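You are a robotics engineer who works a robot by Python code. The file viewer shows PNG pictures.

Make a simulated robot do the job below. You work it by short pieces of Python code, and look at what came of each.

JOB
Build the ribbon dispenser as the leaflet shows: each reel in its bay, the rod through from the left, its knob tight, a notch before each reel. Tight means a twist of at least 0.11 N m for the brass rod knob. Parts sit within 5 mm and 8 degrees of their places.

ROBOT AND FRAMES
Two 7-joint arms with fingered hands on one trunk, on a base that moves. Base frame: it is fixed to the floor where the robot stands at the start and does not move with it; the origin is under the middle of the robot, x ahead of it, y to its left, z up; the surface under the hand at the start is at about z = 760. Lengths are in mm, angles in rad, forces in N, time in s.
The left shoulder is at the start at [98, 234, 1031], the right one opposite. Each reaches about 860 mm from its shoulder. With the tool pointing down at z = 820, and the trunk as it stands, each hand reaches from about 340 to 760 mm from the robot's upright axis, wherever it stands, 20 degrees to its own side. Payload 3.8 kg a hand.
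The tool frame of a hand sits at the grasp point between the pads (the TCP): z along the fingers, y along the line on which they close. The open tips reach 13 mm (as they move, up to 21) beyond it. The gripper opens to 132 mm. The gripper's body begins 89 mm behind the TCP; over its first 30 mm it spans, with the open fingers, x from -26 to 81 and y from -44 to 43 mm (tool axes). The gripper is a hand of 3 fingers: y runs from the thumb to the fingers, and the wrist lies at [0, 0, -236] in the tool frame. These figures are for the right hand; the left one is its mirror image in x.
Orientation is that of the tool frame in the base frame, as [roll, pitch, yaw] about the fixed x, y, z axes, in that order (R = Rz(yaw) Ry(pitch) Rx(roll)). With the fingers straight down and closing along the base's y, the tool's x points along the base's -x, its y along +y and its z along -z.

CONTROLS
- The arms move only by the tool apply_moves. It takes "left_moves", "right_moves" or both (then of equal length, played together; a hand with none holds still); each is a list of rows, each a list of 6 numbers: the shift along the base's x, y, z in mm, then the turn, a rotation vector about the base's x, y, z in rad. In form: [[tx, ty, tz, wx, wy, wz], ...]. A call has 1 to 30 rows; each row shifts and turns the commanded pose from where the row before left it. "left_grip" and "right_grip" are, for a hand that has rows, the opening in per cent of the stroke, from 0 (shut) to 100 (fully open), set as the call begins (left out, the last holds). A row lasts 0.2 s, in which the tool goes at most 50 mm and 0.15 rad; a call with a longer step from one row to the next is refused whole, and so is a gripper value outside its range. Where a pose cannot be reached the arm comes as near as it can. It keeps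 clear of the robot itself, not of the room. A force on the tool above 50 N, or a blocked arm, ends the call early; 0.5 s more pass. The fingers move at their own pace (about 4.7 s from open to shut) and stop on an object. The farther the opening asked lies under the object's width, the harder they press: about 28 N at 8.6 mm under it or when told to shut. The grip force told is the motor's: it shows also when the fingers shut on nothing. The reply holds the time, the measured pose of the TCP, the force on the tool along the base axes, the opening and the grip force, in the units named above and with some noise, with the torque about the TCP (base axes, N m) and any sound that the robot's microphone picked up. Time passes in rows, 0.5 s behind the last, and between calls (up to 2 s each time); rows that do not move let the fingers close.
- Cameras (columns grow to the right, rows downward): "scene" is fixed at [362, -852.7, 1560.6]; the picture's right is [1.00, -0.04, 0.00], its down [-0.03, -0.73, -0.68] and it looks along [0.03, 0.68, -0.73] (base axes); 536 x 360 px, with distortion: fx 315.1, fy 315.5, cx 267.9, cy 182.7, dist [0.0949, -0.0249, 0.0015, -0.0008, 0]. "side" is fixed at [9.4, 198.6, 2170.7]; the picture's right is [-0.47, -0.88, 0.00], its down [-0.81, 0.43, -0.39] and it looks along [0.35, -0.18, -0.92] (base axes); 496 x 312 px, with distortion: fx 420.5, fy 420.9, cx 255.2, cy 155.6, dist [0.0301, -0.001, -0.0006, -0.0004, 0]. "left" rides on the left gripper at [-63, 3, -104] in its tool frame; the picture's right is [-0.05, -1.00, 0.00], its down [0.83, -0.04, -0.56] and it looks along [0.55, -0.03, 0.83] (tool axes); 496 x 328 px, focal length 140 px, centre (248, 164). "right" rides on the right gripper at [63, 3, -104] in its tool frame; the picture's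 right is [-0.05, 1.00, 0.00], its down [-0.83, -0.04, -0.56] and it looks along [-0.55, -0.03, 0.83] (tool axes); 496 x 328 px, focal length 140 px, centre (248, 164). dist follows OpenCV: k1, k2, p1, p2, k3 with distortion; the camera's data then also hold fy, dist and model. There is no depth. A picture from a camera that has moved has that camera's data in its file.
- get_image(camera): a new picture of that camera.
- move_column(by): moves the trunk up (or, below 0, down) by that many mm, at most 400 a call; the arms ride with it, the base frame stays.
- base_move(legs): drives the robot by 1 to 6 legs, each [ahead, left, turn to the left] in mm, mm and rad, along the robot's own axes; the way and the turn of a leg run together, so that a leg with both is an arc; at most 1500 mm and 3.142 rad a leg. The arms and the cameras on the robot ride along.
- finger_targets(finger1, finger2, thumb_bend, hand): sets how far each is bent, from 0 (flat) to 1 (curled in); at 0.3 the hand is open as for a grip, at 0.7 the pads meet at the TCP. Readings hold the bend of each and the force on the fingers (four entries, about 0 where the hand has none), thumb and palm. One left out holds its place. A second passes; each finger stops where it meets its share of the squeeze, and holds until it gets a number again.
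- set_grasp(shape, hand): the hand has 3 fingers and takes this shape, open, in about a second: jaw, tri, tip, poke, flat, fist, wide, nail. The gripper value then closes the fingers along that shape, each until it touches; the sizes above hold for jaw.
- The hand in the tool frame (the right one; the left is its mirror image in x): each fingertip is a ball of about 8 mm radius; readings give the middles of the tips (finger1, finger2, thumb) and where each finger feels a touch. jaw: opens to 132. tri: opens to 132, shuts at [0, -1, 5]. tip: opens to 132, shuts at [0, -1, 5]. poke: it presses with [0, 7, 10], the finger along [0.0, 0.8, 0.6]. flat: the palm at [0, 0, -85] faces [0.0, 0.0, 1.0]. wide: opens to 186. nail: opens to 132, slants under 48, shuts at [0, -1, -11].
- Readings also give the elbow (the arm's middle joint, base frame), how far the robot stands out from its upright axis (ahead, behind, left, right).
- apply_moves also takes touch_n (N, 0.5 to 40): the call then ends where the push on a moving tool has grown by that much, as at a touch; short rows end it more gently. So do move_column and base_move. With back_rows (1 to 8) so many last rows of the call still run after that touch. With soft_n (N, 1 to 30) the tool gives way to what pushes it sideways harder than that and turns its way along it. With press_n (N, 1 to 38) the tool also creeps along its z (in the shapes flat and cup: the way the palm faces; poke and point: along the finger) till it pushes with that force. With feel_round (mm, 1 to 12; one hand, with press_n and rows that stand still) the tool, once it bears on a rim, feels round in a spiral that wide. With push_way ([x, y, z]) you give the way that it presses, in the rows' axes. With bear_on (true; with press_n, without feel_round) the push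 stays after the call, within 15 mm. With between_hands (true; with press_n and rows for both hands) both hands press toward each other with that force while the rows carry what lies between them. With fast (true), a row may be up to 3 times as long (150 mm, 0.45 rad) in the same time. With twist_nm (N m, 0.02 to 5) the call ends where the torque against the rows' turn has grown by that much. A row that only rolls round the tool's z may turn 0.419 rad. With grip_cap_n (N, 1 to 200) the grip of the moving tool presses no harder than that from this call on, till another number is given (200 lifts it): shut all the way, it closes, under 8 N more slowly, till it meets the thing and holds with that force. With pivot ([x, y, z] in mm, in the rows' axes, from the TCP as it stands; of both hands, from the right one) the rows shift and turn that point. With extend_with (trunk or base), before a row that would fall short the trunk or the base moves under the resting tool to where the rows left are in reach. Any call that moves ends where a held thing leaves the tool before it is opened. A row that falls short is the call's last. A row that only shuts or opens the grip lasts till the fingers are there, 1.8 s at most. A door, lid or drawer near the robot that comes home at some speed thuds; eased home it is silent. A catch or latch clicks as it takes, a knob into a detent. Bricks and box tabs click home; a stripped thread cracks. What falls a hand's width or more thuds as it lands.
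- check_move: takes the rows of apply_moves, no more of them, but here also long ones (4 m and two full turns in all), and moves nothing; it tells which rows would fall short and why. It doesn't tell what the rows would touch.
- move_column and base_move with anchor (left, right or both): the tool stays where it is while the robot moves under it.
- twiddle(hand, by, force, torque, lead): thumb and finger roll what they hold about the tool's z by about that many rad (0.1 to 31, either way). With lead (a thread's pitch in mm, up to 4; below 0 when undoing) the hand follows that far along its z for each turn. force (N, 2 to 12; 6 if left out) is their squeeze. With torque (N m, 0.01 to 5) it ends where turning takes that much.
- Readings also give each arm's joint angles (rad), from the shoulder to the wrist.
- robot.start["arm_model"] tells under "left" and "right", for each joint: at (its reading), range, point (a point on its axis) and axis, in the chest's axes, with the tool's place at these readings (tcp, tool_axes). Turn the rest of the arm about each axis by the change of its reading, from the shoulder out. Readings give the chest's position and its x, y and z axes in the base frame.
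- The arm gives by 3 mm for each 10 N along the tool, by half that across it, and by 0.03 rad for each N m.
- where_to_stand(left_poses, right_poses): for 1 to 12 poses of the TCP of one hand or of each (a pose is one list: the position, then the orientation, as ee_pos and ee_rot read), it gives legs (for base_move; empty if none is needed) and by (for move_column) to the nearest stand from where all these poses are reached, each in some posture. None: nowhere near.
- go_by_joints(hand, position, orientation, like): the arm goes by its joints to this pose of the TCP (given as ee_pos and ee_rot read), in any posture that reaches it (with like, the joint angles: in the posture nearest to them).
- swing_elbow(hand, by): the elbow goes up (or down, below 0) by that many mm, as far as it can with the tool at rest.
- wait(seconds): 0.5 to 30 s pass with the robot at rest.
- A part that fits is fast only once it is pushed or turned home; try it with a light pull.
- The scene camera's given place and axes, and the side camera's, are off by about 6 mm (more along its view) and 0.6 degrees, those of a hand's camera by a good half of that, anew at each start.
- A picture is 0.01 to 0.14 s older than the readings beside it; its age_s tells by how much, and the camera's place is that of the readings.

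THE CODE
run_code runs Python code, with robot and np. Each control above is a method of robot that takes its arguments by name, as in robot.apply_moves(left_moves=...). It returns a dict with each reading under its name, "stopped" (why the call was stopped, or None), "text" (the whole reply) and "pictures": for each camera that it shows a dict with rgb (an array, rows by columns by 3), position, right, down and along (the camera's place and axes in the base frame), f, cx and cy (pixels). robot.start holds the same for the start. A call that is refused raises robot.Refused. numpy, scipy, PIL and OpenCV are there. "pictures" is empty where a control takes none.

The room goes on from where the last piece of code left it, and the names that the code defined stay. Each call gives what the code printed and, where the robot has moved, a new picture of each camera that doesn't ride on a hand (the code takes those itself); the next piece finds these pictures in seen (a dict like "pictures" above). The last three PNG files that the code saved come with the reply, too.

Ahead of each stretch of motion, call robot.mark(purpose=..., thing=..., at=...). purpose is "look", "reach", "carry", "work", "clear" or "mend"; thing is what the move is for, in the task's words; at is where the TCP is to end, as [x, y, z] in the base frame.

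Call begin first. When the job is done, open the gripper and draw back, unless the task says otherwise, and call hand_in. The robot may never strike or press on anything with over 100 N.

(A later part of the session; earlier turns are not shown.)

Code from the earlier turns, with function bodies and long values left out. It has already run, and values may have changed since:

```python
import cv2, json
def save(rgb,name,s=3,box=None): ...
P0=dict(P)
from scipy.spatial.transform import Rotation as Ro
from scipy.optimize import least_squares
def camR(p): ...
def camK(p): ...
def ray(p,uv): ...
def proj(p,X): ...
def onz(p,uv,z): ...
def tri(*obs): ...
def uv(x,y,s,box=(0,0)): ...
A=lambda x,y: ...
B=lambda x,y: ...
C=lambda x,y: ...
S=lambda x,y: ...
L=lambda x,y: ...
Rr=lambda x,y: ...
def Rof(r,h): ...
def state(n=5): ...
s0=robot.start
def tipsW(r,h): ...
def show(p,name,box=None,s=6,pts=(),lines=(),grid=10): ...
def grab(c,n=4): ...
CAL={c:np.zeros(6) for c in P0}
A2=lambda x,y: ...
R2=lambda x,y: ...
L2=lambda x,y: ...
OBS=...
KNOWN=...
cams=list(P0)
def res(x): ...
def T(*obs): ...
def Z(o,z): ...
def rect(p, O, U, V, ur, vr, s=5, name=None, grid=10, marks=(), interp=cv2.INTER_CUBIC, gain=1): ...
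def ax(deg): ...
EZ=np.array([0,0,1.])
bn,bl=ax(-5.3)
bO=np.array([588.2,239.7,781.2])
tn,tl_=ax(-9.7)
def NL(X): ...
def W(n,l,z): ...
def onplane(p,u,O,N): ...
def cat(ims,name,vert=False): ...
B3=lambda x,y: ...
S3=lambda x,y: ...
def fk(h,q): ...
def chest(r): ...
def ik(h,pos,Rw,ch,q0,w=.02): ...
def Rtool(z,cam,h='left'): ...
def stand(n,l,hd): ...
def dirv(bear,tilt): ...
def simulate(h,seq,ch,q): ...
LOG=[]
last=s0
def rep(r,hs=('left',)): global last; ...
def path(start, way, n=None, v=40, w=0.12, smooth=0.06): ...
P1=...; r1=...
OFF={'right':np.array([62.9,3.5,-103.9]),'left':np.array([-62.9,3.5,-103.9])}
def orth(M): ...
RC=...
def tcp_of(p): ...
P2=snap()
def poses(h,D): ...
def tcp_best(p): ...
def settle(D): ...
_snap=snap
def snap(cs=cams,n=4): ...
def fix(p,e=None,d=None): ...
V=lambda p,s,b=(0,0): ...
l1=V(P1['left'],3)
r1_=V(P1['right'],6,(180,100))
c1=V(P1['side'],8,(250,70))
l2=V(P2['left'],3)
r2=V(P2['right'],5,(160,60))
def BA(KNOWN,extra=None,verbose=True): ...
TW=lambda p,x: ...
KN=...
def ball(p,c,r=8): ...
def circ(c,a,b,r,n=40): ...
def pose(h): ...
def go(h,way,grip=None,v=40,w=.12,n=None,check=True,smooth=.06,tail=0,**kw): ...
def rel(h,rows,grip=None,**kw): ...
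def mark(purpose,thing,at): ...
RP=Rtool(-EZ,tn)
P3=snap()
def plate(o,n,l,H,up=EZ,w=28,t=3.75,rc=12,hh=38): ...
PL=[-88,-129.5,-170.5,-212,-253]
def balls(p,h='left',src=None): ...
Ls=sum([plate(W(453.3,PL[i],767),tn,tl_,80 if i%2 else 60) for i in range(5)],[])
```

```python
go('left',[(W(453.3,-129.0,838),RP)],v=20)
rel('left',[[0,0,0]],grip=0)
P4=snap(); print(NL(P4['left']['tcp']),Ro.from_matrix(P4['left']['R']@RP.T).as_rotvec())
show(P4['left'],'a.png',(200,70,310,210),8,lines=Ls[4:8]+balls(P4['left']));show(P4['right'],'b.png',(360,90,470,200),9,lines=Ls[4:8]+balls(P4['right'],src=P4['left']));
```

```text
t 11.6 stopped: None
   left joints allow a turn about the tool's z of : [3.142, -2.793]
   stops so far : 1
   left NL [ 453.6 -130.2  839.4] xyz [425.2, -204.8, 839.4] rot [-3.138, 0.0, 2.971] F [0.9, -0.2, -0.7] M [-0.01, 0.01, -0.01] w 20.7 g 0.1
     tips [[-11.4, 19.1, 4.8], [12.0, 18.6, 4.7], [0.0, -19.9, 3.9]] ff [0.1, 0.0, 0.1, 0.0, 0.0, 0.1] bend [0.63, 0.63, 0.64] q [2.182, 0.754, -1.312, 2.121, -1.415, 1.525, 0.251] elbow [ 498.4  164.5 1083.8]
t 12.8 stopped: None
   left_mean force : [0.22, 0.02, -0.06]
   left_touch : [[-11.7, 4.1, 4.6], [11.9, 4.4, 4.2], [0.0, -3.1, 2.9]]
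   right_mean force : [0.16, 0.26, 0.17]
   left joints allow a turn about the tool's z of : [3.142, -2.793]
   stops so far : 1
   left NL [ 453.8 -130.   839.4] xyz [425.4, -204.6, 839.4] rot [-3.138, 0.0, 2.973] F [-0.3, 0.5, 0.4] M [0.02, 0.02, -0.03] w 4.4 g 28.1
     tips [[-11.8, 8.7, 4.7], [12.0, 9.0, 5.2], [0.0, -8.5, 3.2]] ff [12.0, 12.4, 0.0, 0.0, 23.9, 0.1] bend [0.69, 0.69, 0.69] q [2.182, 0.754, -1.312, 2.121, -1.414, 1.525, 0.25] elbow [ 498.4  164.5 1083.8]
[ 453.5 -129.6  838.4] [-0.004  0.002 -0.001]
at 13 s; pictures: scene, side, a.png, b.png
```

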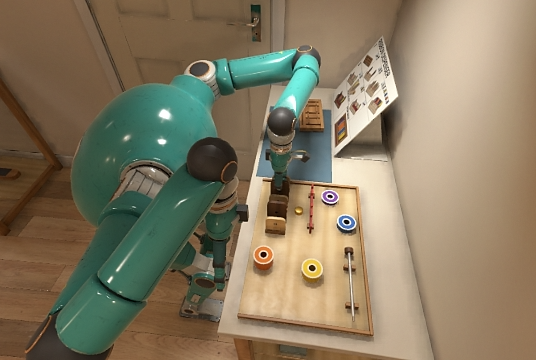

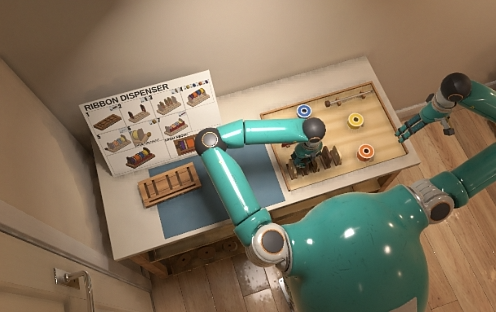

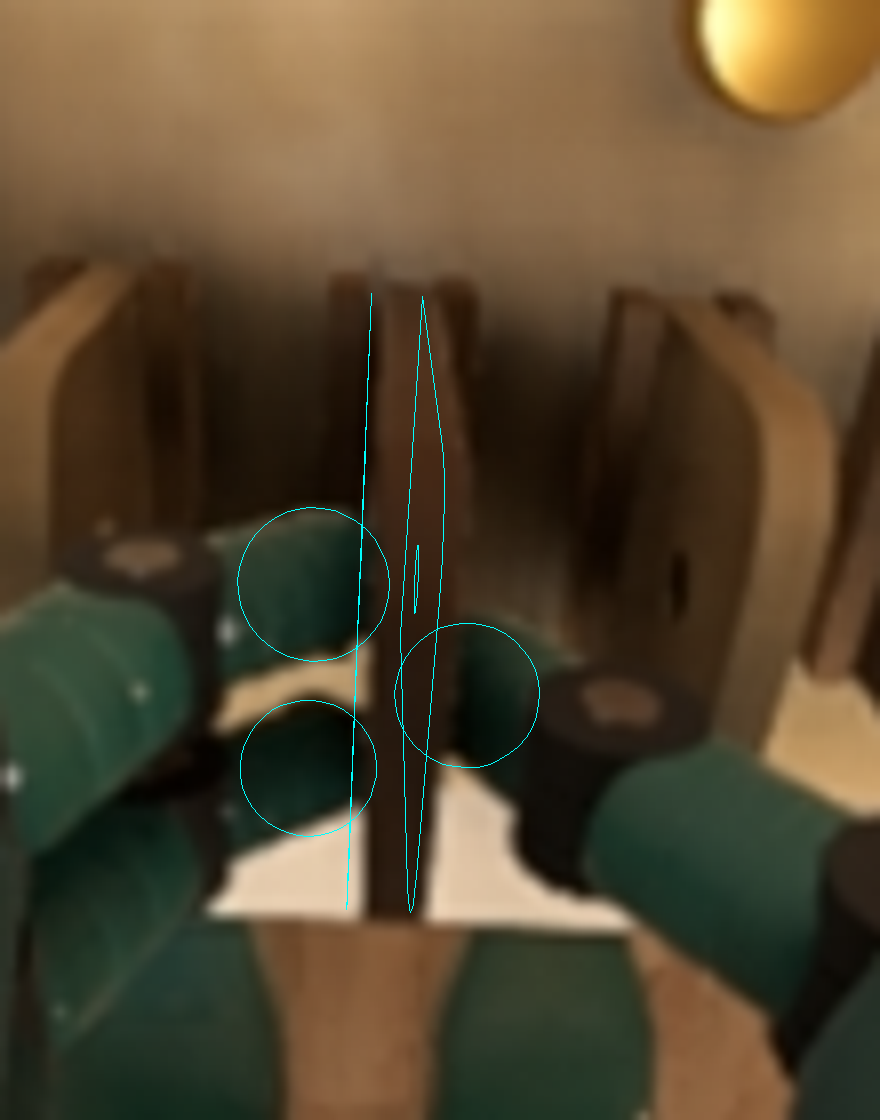

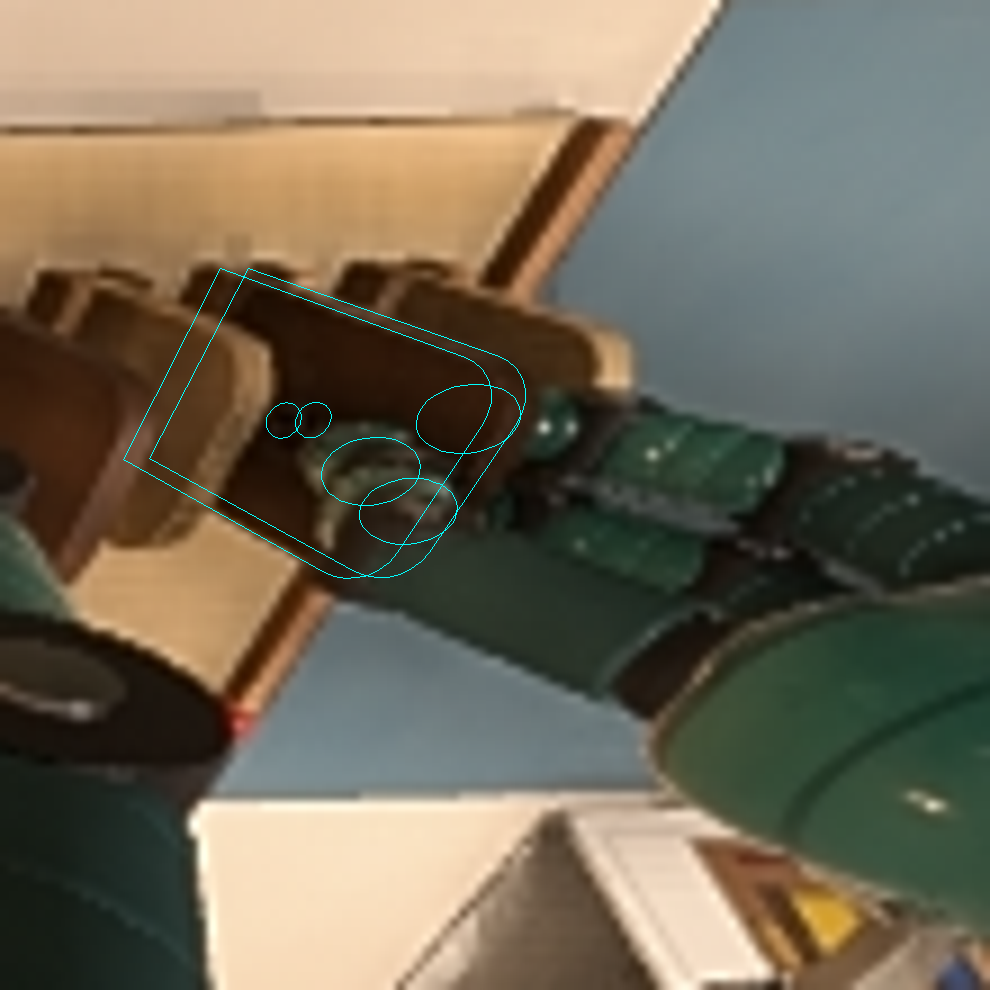

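```python
def BW(n,l,z): return np.array([bO[0],bO[1],0])+n*bn+l*bl+z*EZ
def BL(X): d=np.asarray(X)-[bO[0],bO[1],0]; return np.array([d@bn,d@bl,d[2]]).round(2)
RB=Rtool(-EZ,bn)
mark('carry','first end post',BW(6,80.2,842))
go('left',[(W(453.5,-129.5,880),RP),(W(453.5,-129,930),RP),(BW(0,0,915),RB),(BW(6,80.2,870),RB)],v=35,smooth=.035)
P5=snap(); print(BL(P5['left']['tcp']),Ro.from_matrix(P5['left']['R']@RB.T).as_rotvec())
SL=[80.2,51.2,.2,-35,-78]
def box(n0,n1,l0,l1,z): return np.array([BW(n0,l0,z),BW(n1,l0,z),BW(n1,l1,z),BW(n0,l1,z),BW(n0,l0,z)])
def baselines(z=781.3): return [box(-48,48,-102,102,z),box(-40,-34.5,-82,84.5,z)]+[box(-23,35,s-4.2,s+4.2,z) for s in SL]
def held(p,depth,H,dy=0,dx=0): R=p['R']; return plate(TW(p,[dx,dy,depth]),-R[:,0],R[:,1],H,up=-R[:,2])
show(P5['left'],'a.png',(200,70,430,210),6.5,lines=baselines()+held(P5['left'],71.4,80)[:2]);show(P5['scene'],'b.png',(285,70,340,140),14,lines=baselines()[:1]+held(P5['left'],71.4,80)[:2]);
```

```text
t 17.6 stopped: None
   left_touch : [[-11.9, 4.0, 5.1], [12.5, 3.3, 5.7], [0.9, -3.9, 3.0]]
   left joints allow a turn about the tool's z of : [1.571, -4.363]
   stops so far : 1
   left NL [539.4 414.6 872. ] xyz [601.5, 317.8, 872.0] rot [-3.142, 0.008, 3.049] F [0.9, -0.3, -0.6] M [0.01, -0.01, -0.01] w 4.7 g 28.0
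     tips [[-11.8, 8.7, 4.7], [12.0, 9.0, 5.2], [0.0, -8.5, 3.2]] ff [13.3, 13.4, 0.0, 0.1, 26.7, 0.1] bend [0.69, 0.69, 0.69] q [1.73, 1.929, -1.215, 1.587, -1.293, 1.527, -1.408] elbow [ 240.8  411.7 1111.5]
[  5.48  78.94 871.5 ] [-0.001 -0.008  0.001]
at 18 s; pictures: scene, side, a.png, b.png
```

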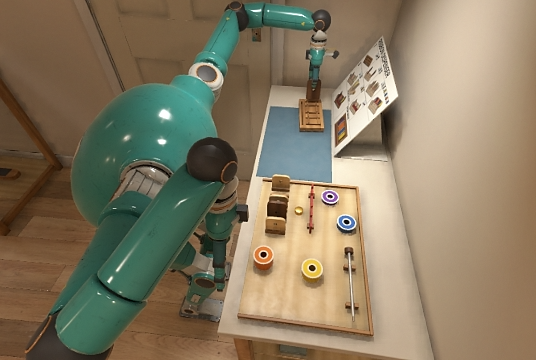

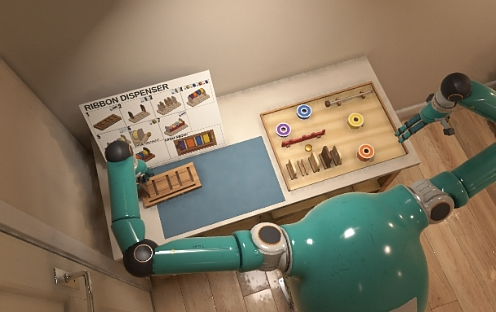

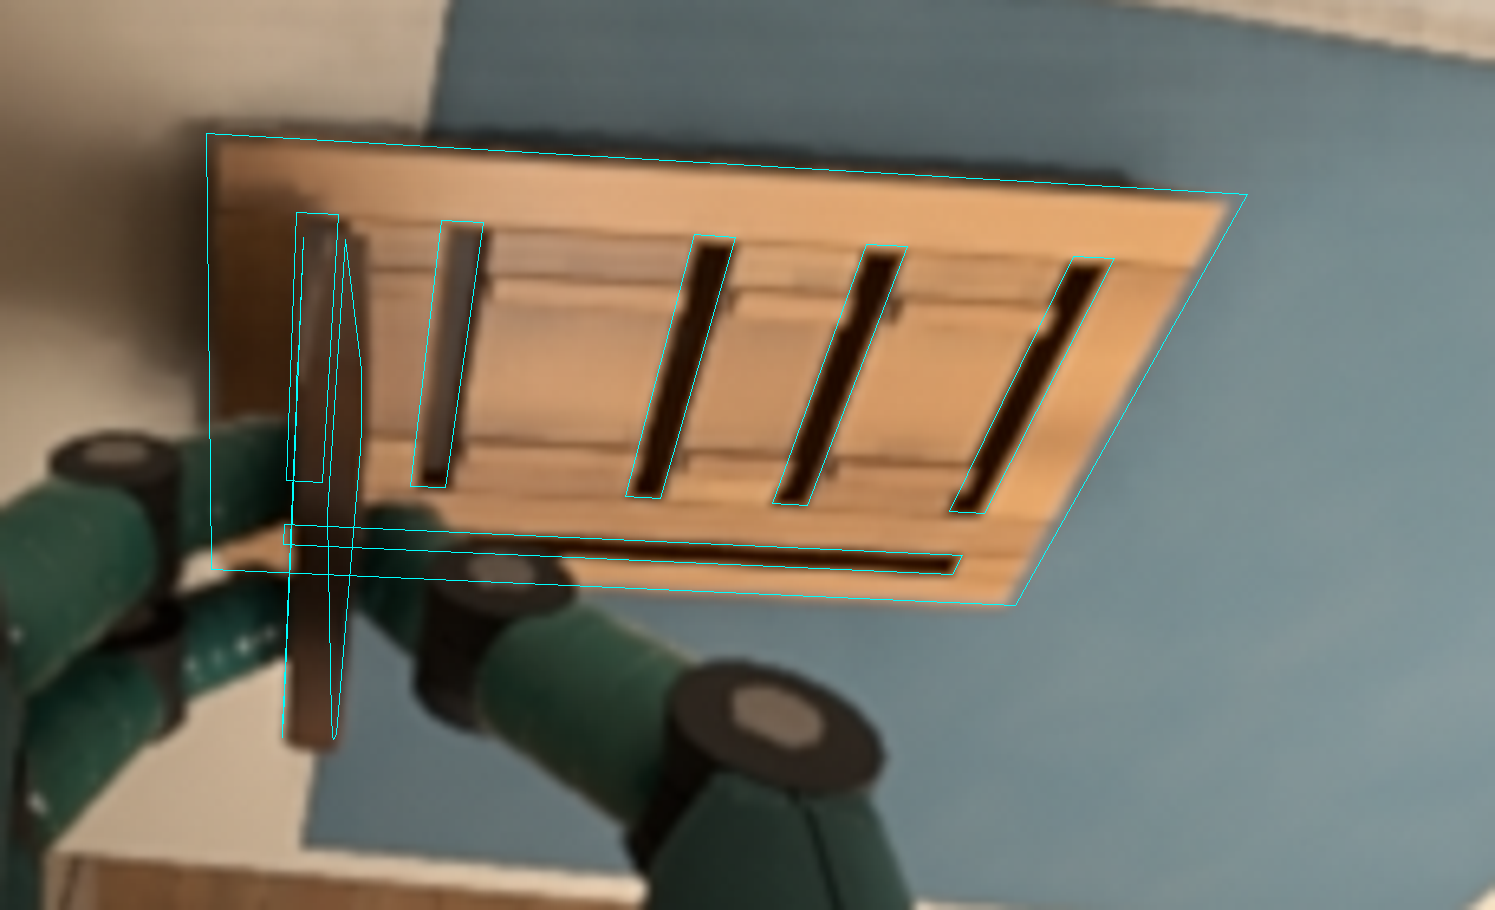

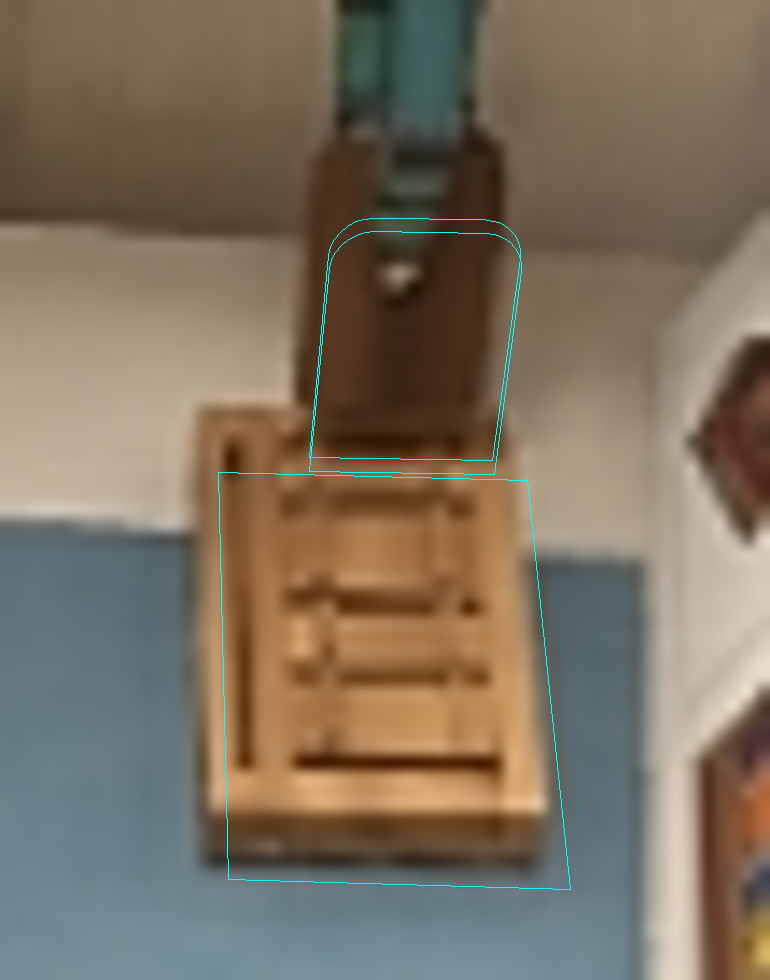

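```python
_show=show
def show(p,name,box=None,s=6,pts=(),lines=(),gain=1):
    q=fix(p)
    if gain!=1: q['rgb']=(255*(q['rgb']/255.)**(1/gain)).astype(np.uint8)
    return _show(q,name,box,s,pts,lines)
show(P5['left'],'a.png',(200,70,430,210),6.5,lines=baselines()+held(P5['left'],71.4,80)[:2],gain=1.5)
show(P3['left'],'b.png',(180,70,400,200),7,lines=Ls+balls(P3['left']),gain=1.4);show(P1['right'],'c.png',(240,130,330,190),14,lines=Ls);
```

```text
at 18 s; pictures: a.png, b.png, c.png
```

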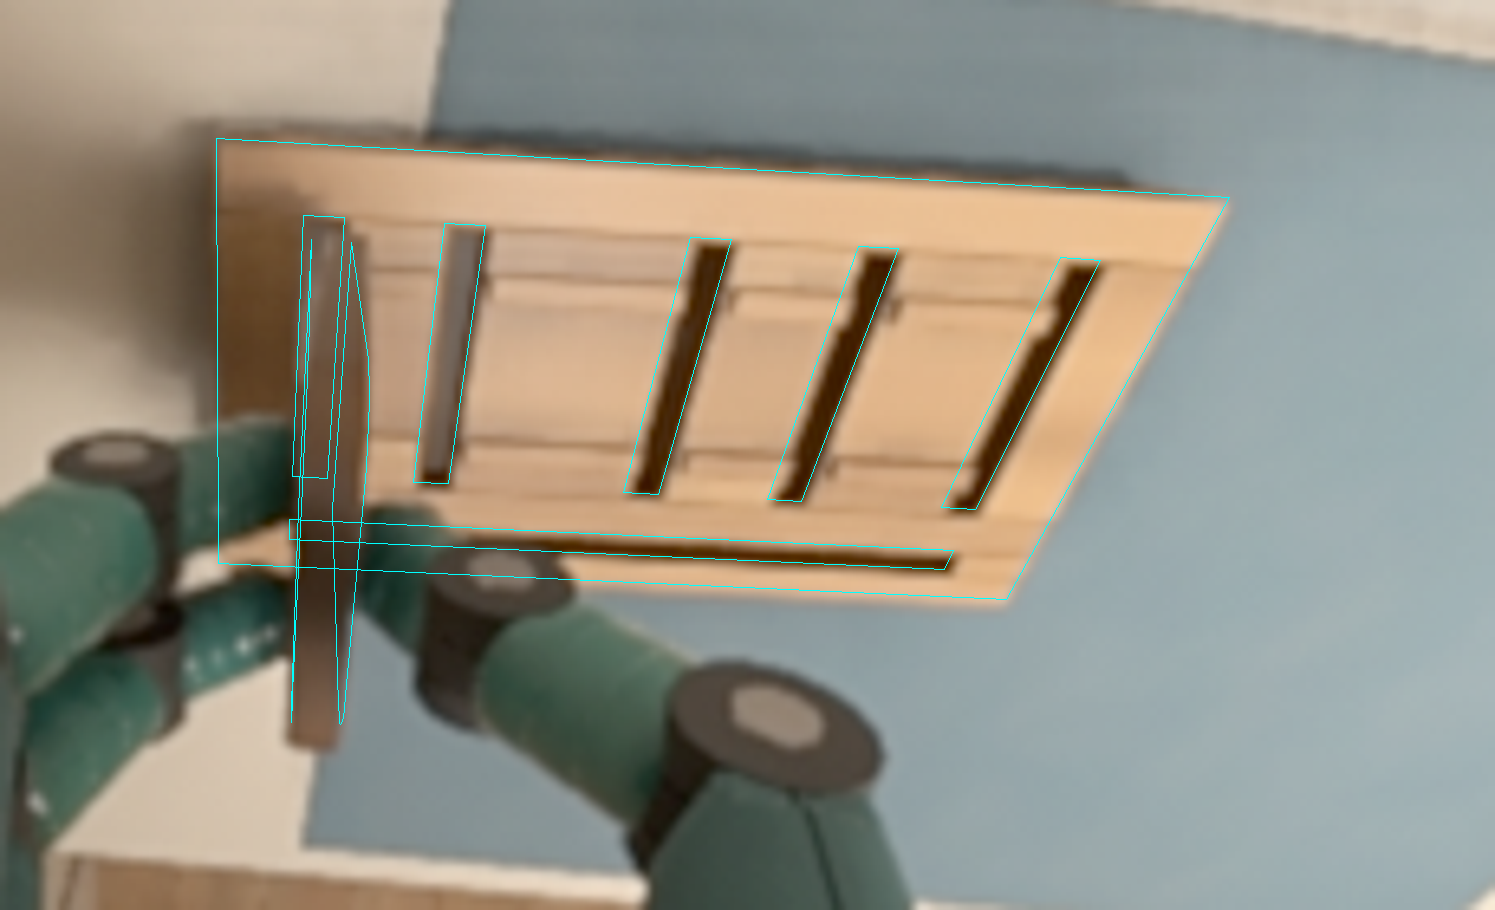

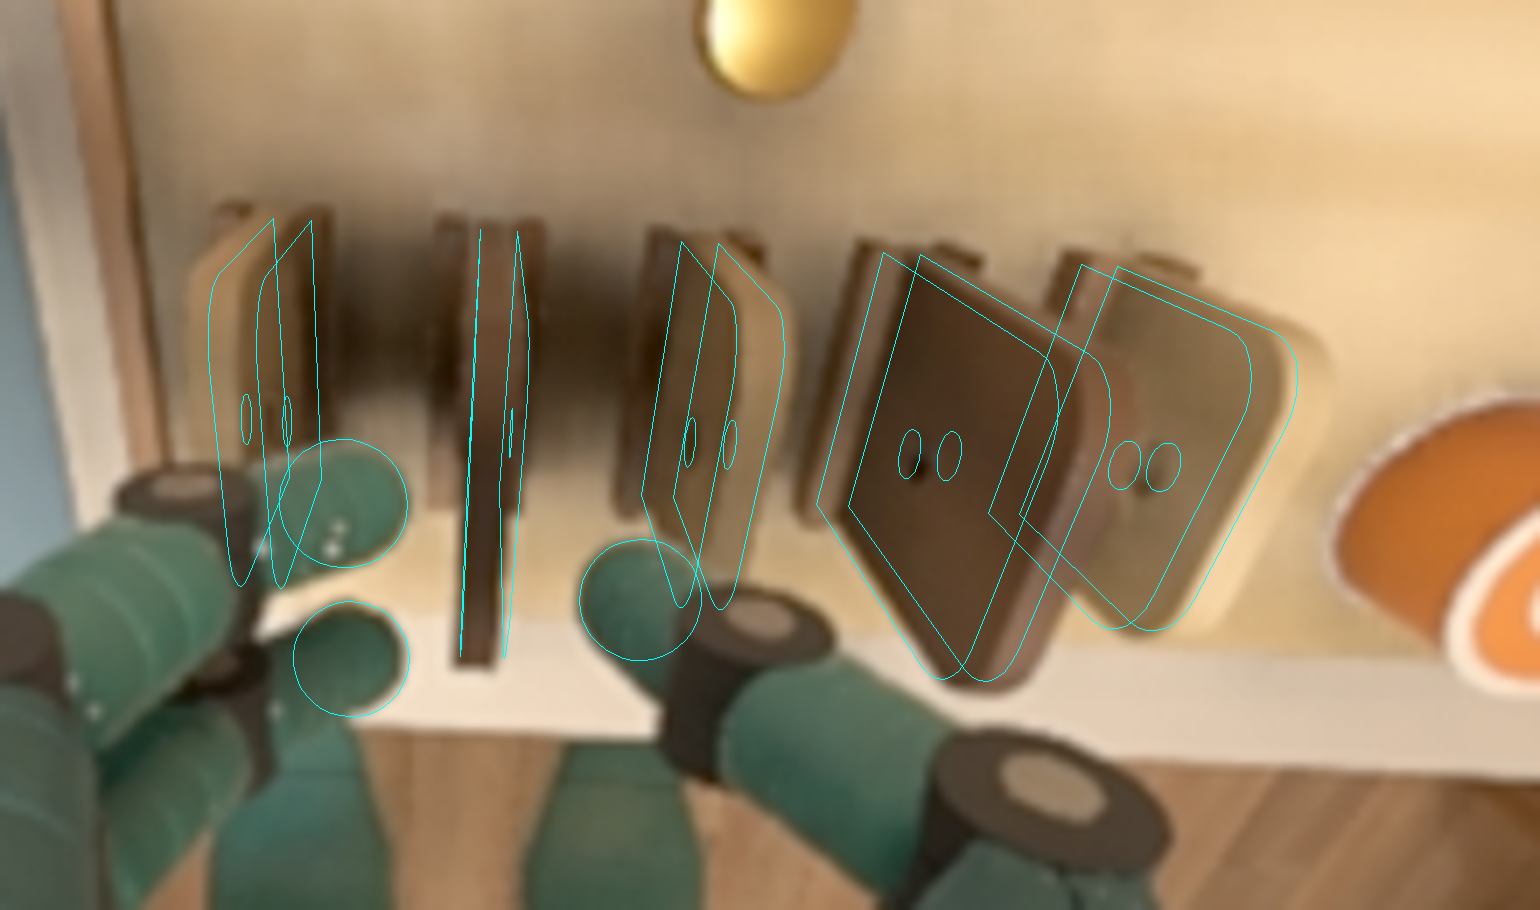

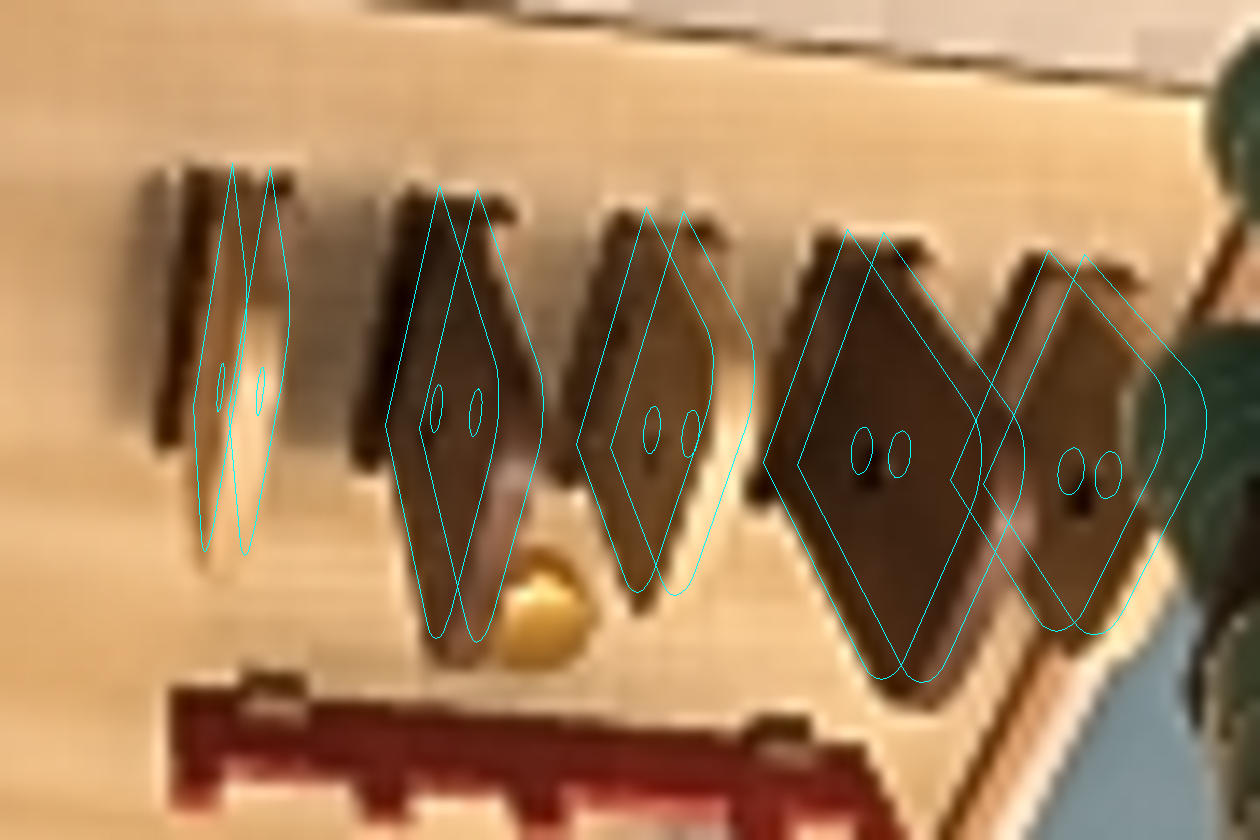

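```python
from scipy.ndimage import map_coordinates
def resample(Lx,step=1.5):
    Lx=np.asarray(Lx); s=np.r_[0,np.cumsum(np.linalg.norm(np.diff(Lx,axis=0),axis=1))]; t=np.arange(step/2,s[-1],step); return np.interp(t,s,np.arange(len(Lx)))
def at(Lx,f): i=np.minimum(f.astype(int),len(Lx)-2); a=(f-i)[:,None]; return Lx[i]*(1-a)+Lx[i+1]*a, Lx[i+1]-Lx[i]
def finger_pts(tip):
    x,y,z=tip; s=np.sign(y); a=(abs(y)-21)/53
    return np.array([[x,y,z],[x,s*(33.5+37*a),-13.5-3*a],[x,s*(47+10.5*a),-45-4*a],[x,s*34,-90]])
def handmask(p,src=None):
    src=src or p; m=np.zeros(p['rgb'].shape[:2],np.uint8)
    if 'tcp' not in src: return m
    q=fix(p)
    for tip in src['r'][src['cam']+'_fingertips']:
        F=finger_pts(tip); f=np.linspace(0,2.8,20); X,_=at(F,f)
        for x,ff in zip(X,f): cv2.fillConvexPoly(m,np.clip(proj(q,ball(p,TW(src,x),np.interp(ff,[0,1,2,3],[9.5,12.5,15,17]))),-2000,2000).astype(np.int32),1)
    if src is p: m[258:]=1
    return m
def edgefit(model,x0,sig,vis=None,R=(2.5,1.5,1.2),thr=4,verbose=True,step=1.5):
    x=np.array(x0,float); x0=x.copy(); sig=np.array(sig,float); masks={}
    for rad in R:
        M=model(x); D=[]
        for p,Lx in M:
            q=fix(p); f=resample(Lx,step); X,t=at(Lx,f); u=proj(q,X); tt=proj(q,X+.1*t/np.linalg.norm(t,axis=1)[:,None])-u; sc=np.linalg.norm(tt,axis=1); tt/=sc[:,None]; nn=np.c_[-tt[:,1],tt[:,0]]
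            if id(p) not in masks: masks[id(p)]=handmask(p)|p.get('mask',0)
            H,Wd=masks[id(p)].shape; ok=(u[:,0]>3)&(u[:,0]<Wd-4)&(u[:,1]>3)&(u[:,1]<H-4); ui=np.clip(u.round().astype(int),0,[Wd-1,H-1]); ok&=masks[id(p)][ui[:,1],ui[:,0]]==0
            if vis: ok&=vis(x,p,q['position'],X)
            s=np.arange(-rad-.5,rad+.51,.1); S_=u[:,None]+s[None,:,None]*nn[:,None]
            if 'spl' not in p:
                from scipy.ndimage import spline_filter; p['spl']=[spline_filter(p['rgb'][...,c].astype(float)) for c in range(3)]
            I=np.stack([map_coordinates(p['spl'][c],[S_[...,1],S_[...,0]],prefilter=False,mode='mirror') for c in range(3)],-1)
            g=np.linalg.norm(I[:,10:]-I[:,:-10],axis=-1); k=g.argmax(1); gm=g.max(1); ok&=(k>0)&(k<g.shape[1]-1)&(gm>thr)
            D.append((q,f[ok],(u+s[k+5][:,None]*nn)[ok],nn[ok],(np.minimum(gm/25,1)*np.sqrt(np.minimum(sc*10*step/1.5,1)))[ok]))
        def res(x):
            o=[(x-x0)/sig]
            for (p,Lx),(q,f,tg,nn,w) in zip(model(x),D):
                if len(f): o.append(((proj(q,at(Lx,f)[0])-tg)*nn).sum(1)*w/.35)
            return np.concatenate(o)
        sol=least_squares(res,x,loss='cauchy',x_scale=sig); x=sol.x
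    sd=np.sqrt(np.diag(np.linalg.pinv(sol.jac.T@sol.jac)))
    if verbose: print('fit',x.round(2),'\n sd',sd.round(2),'n',len(sol.fun),'med',np.median(abs(sol.fun)).round(2))
    return x
def inplate(Y,w,t,H,rc):  # Y local (n,l,up)
    a=abs(Y[...,0]); return (abs(Y[...,1])<t-.2)&(a<w-.2)&(Y[...,2]>0)&(Y[...,2]<H-.2)&(np.hypot(np.maximum(a-w+rc,0),np.maximum(Y[...,2]-H+rc,0))<rc-.2)
def rays(o,X,L=120,n=120): d=o-X; d/=np.linalg.norm(d,axis=1)[:,None]; return X[:,None]+np.linspace(.5,L,n)[None,:,None]*d[:,None]
vs=[P1['left'],P2['left'],P3['left'],P1['right'],P2['right'],P0['right']]
def m1(x):
    return [(p,Lx[:-1]) for p in vs for i in range(5) for Lx in plate(W(x[5],x[i],780),tn,tl_,x[6+i%2]-780,w=x[8],t=x[9],rc=x[10])[:2]]
def v1(x,p,o,X):
    Q=rays(o,X); bad=np.zeros(len(X),bool)
    for i in range(5): bad|=inplate((Q-W(x[5],x[i],767))@np.c_[tn,tl_,EZ],x[8],x[9],x[6+i%2]-767,x[10]).any(1)
    return ~bad
xp=edgefit(m1,[-86,-128.5,-171,-213.5,-256,454,829,849,29,3.75,12],[3]*8+[1,.5,2],v1)
show(P3['left'],'b.png',(180,70,400,200),7,lines=[Lx for p,Lx in m1(xp) if p is P3['left']],gain=1.4)
def frame(x,O=None): n,l=ax(-5.3+x[2]); o=np.array([588.2,239.7,0])+x[0]*n+x[1]*l; return lambda a,b,z:o+a*n+b*l+z*EZ
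def bx(F,n0,n1,l0,l1,z): return np.array([F(n0,l0,z),F(n1,l0,z),F(n1,l1,z),F(n0,l1,z),F(n0,l0,z)])
def bmodel(x):
    F=frame(x); z=x[3]
    return [bx(F,-x[4],x[4],-x[5],x[5],z),bx(F,x[6]-x[7],x[6]+x[7],x[8]-x[9],x[8]+x[9],z)]+[bx(F,x[10]-x[11],x[10]+x[11],s-x[12],s+x[12],z) for s in x[13:18]]
xb=edgefit(lambda x:[(p,Lx) for p in(P0['left'],P5['left']) for i,Lx in enumerate(bmodel(x)) if not(p is P5['left'] and i==2)],[0,0,0,781.3,48,102,-37.3,2.7,1,83,6,29.3,4.1]+SL,[2,2,1,2]+[1]*14)
show(P5['left'],'a.png',(200,70,430,210),6.5,lines=bmodel(xb),gain=1.5);
```

```text
fit [ -86.49 -128.63 -170.53 -212.55 -254.36  454.58  832.97  852.93   28.44    3.96   13.35] 
 sd [0.06 0.05 0.06 0.06 0.06 0.03 0.06 0.07 0.04 0.02 0.16] n 4252 med 0.4
fit [  0.04   0.74  -0.13 784.19  47.72 100.78 -36.86   2.54   0.19  82.93   6.1   29.18   4.07  78.73  49.86  -0.86 -35.63 -78.27] 
 sd [0.06 0.07 0.04 0.1  0.06 0.09 0.09 0.06 0.44 0.41 0.13 0.11 0.04 0.16 0.11 0.1  0.11 0.13] n 1814 med 0.38
at 18 s; pictures: b.png, a.png
```

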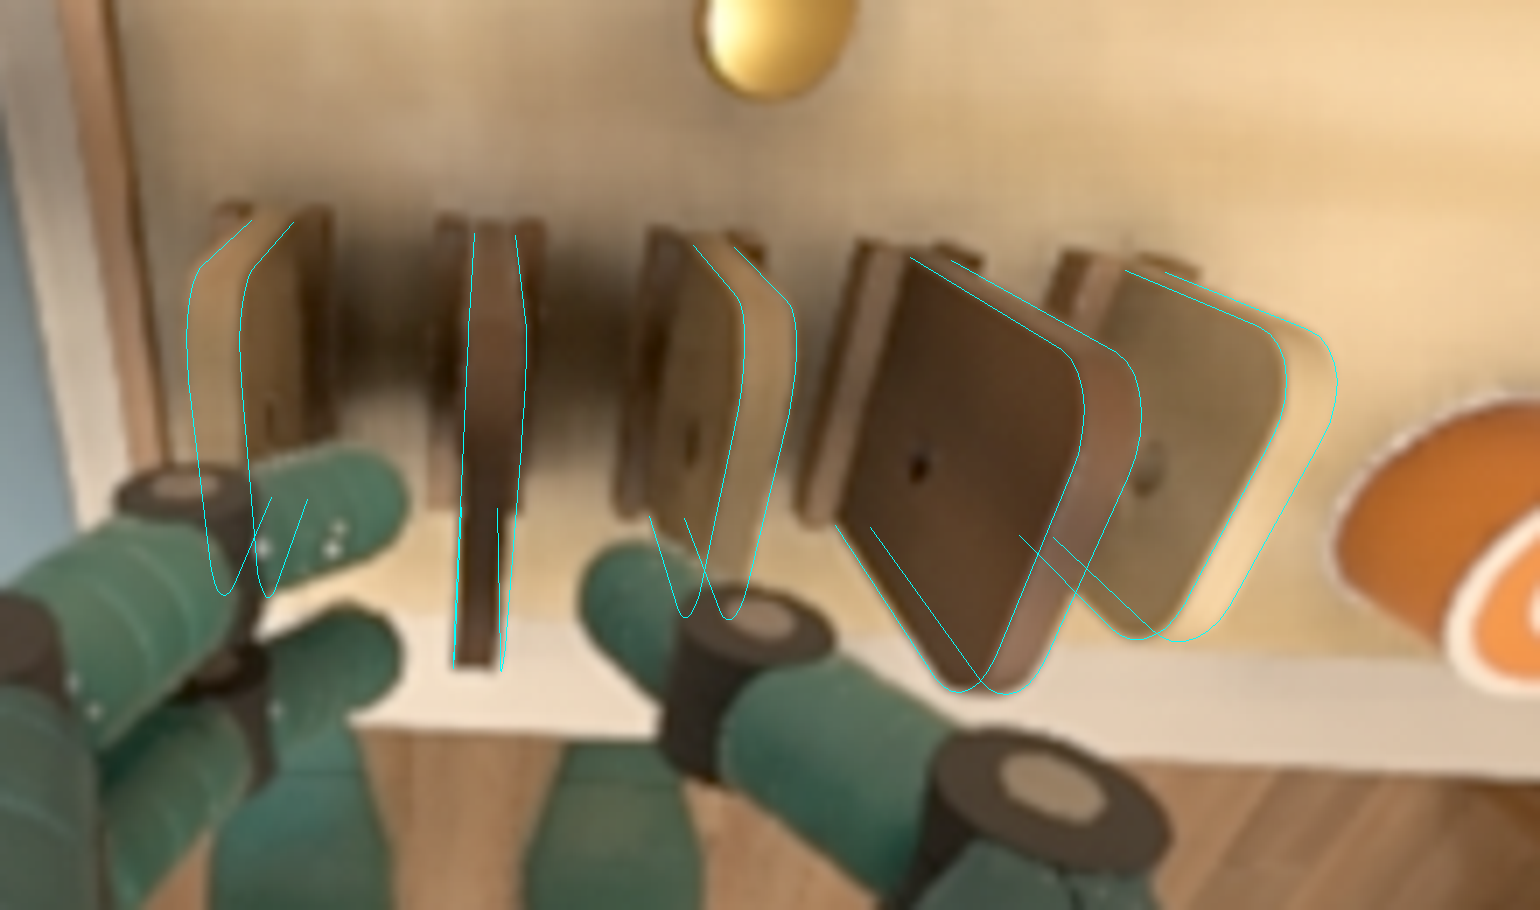

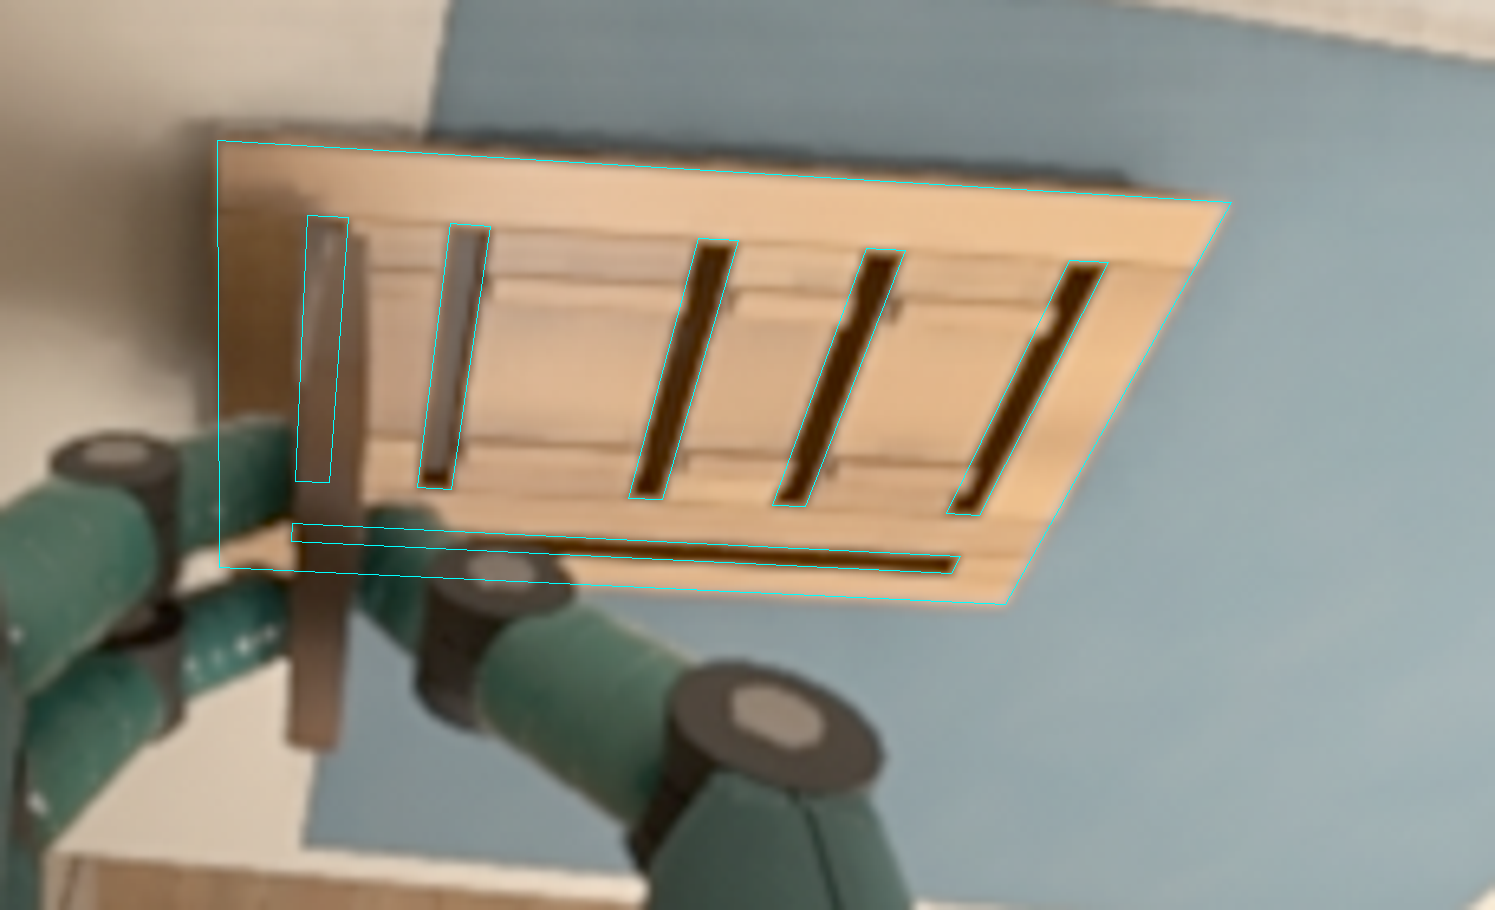

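```python
Fb=frame(xb); bO=Fb(0,0,784.); bn,bl=ax(-5.3+xb[2]); SL=list(xb[13:18]); RB=Rtool(-EZ,bn)
def heldF(p,x,depth):
    # x: dx,dy at the tips, lean about tool x, pitch about y, yaw about z (deg), dz
    R=p['R']@Ro.from_rotvec(np.radians(x[2:5])).as_matrix(); o=TW(p,[x[0],x[1],4+x[5]])+R[:,2]*(depth-4); return o,R
def heldL(p,x,depth,H):
    o,R=heldF(p,x,depth); Ls=plate(o,-R[:,0],R[:,1],H,up=-R[:,2],w=28.45,t=3.95,rc=13.3)[:2]; return Ls+[np.array([Ls[0][0],Ls[1][0]])]
def fitheld(p,depth,H,x0,sig=(.5,.7,2,.2,.5,.5)):
    def vis(x,p_,o_,X):
        o,R=heldF(p,x,depth); return ~inplate((rays(o_,X)-o)@np.c_[R[:,0],R[:,1],-R[:,2]],28.45,4.1,H,13.3).any(1)
    x=edgefit(lambda x:[(p,Lx) for Lx in heldL(p,x,depth,H)],x0,sig,vis,R=(1.8,1.2,1),thr=2.5,step=1)
    o,R=heldF(p,x,depth); print('foot',BL(o),'tcp',BL(p['tcp'])); return x
xh=fitheld(P5['left'],71.4,86,[-1.1,.3,2,0,0,0])
cat([show(P5['left'],None,(235,95,270,195),11,gain=1.9),show(P5['left'],None,(235,95,270,195),11,gain=1.9,lines=heldL(P5['left'],xh,71.4,86)),show(P4['left'],None,(235,95,270,195),11,gain=1.9)],'a.png')
cat([show(P5['side'],None,(120,155,175,215),14,gain=1.3,lines=heldL(P5['left'],xh,71.4,86)+bmodel(xb)[2:4]),show(P5['scene'],None,(285,70,340,140),14,lines=bmodel(xb)[:1]+heldL(P5['left'],xh,71.4,86))],'b.png');
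```

```text
fit [-7.1   0.35  1.76 -0.01 -0.53  0.02] 
 sd [0.61 0.09 0.24 0.2  0.17 0.46] n 173 med 0.28
foot [ 12.94  76.47 800.17] tcp [  5.26  78.21 871.5 ]
at 18 s; pictures: a.png, b.png
```

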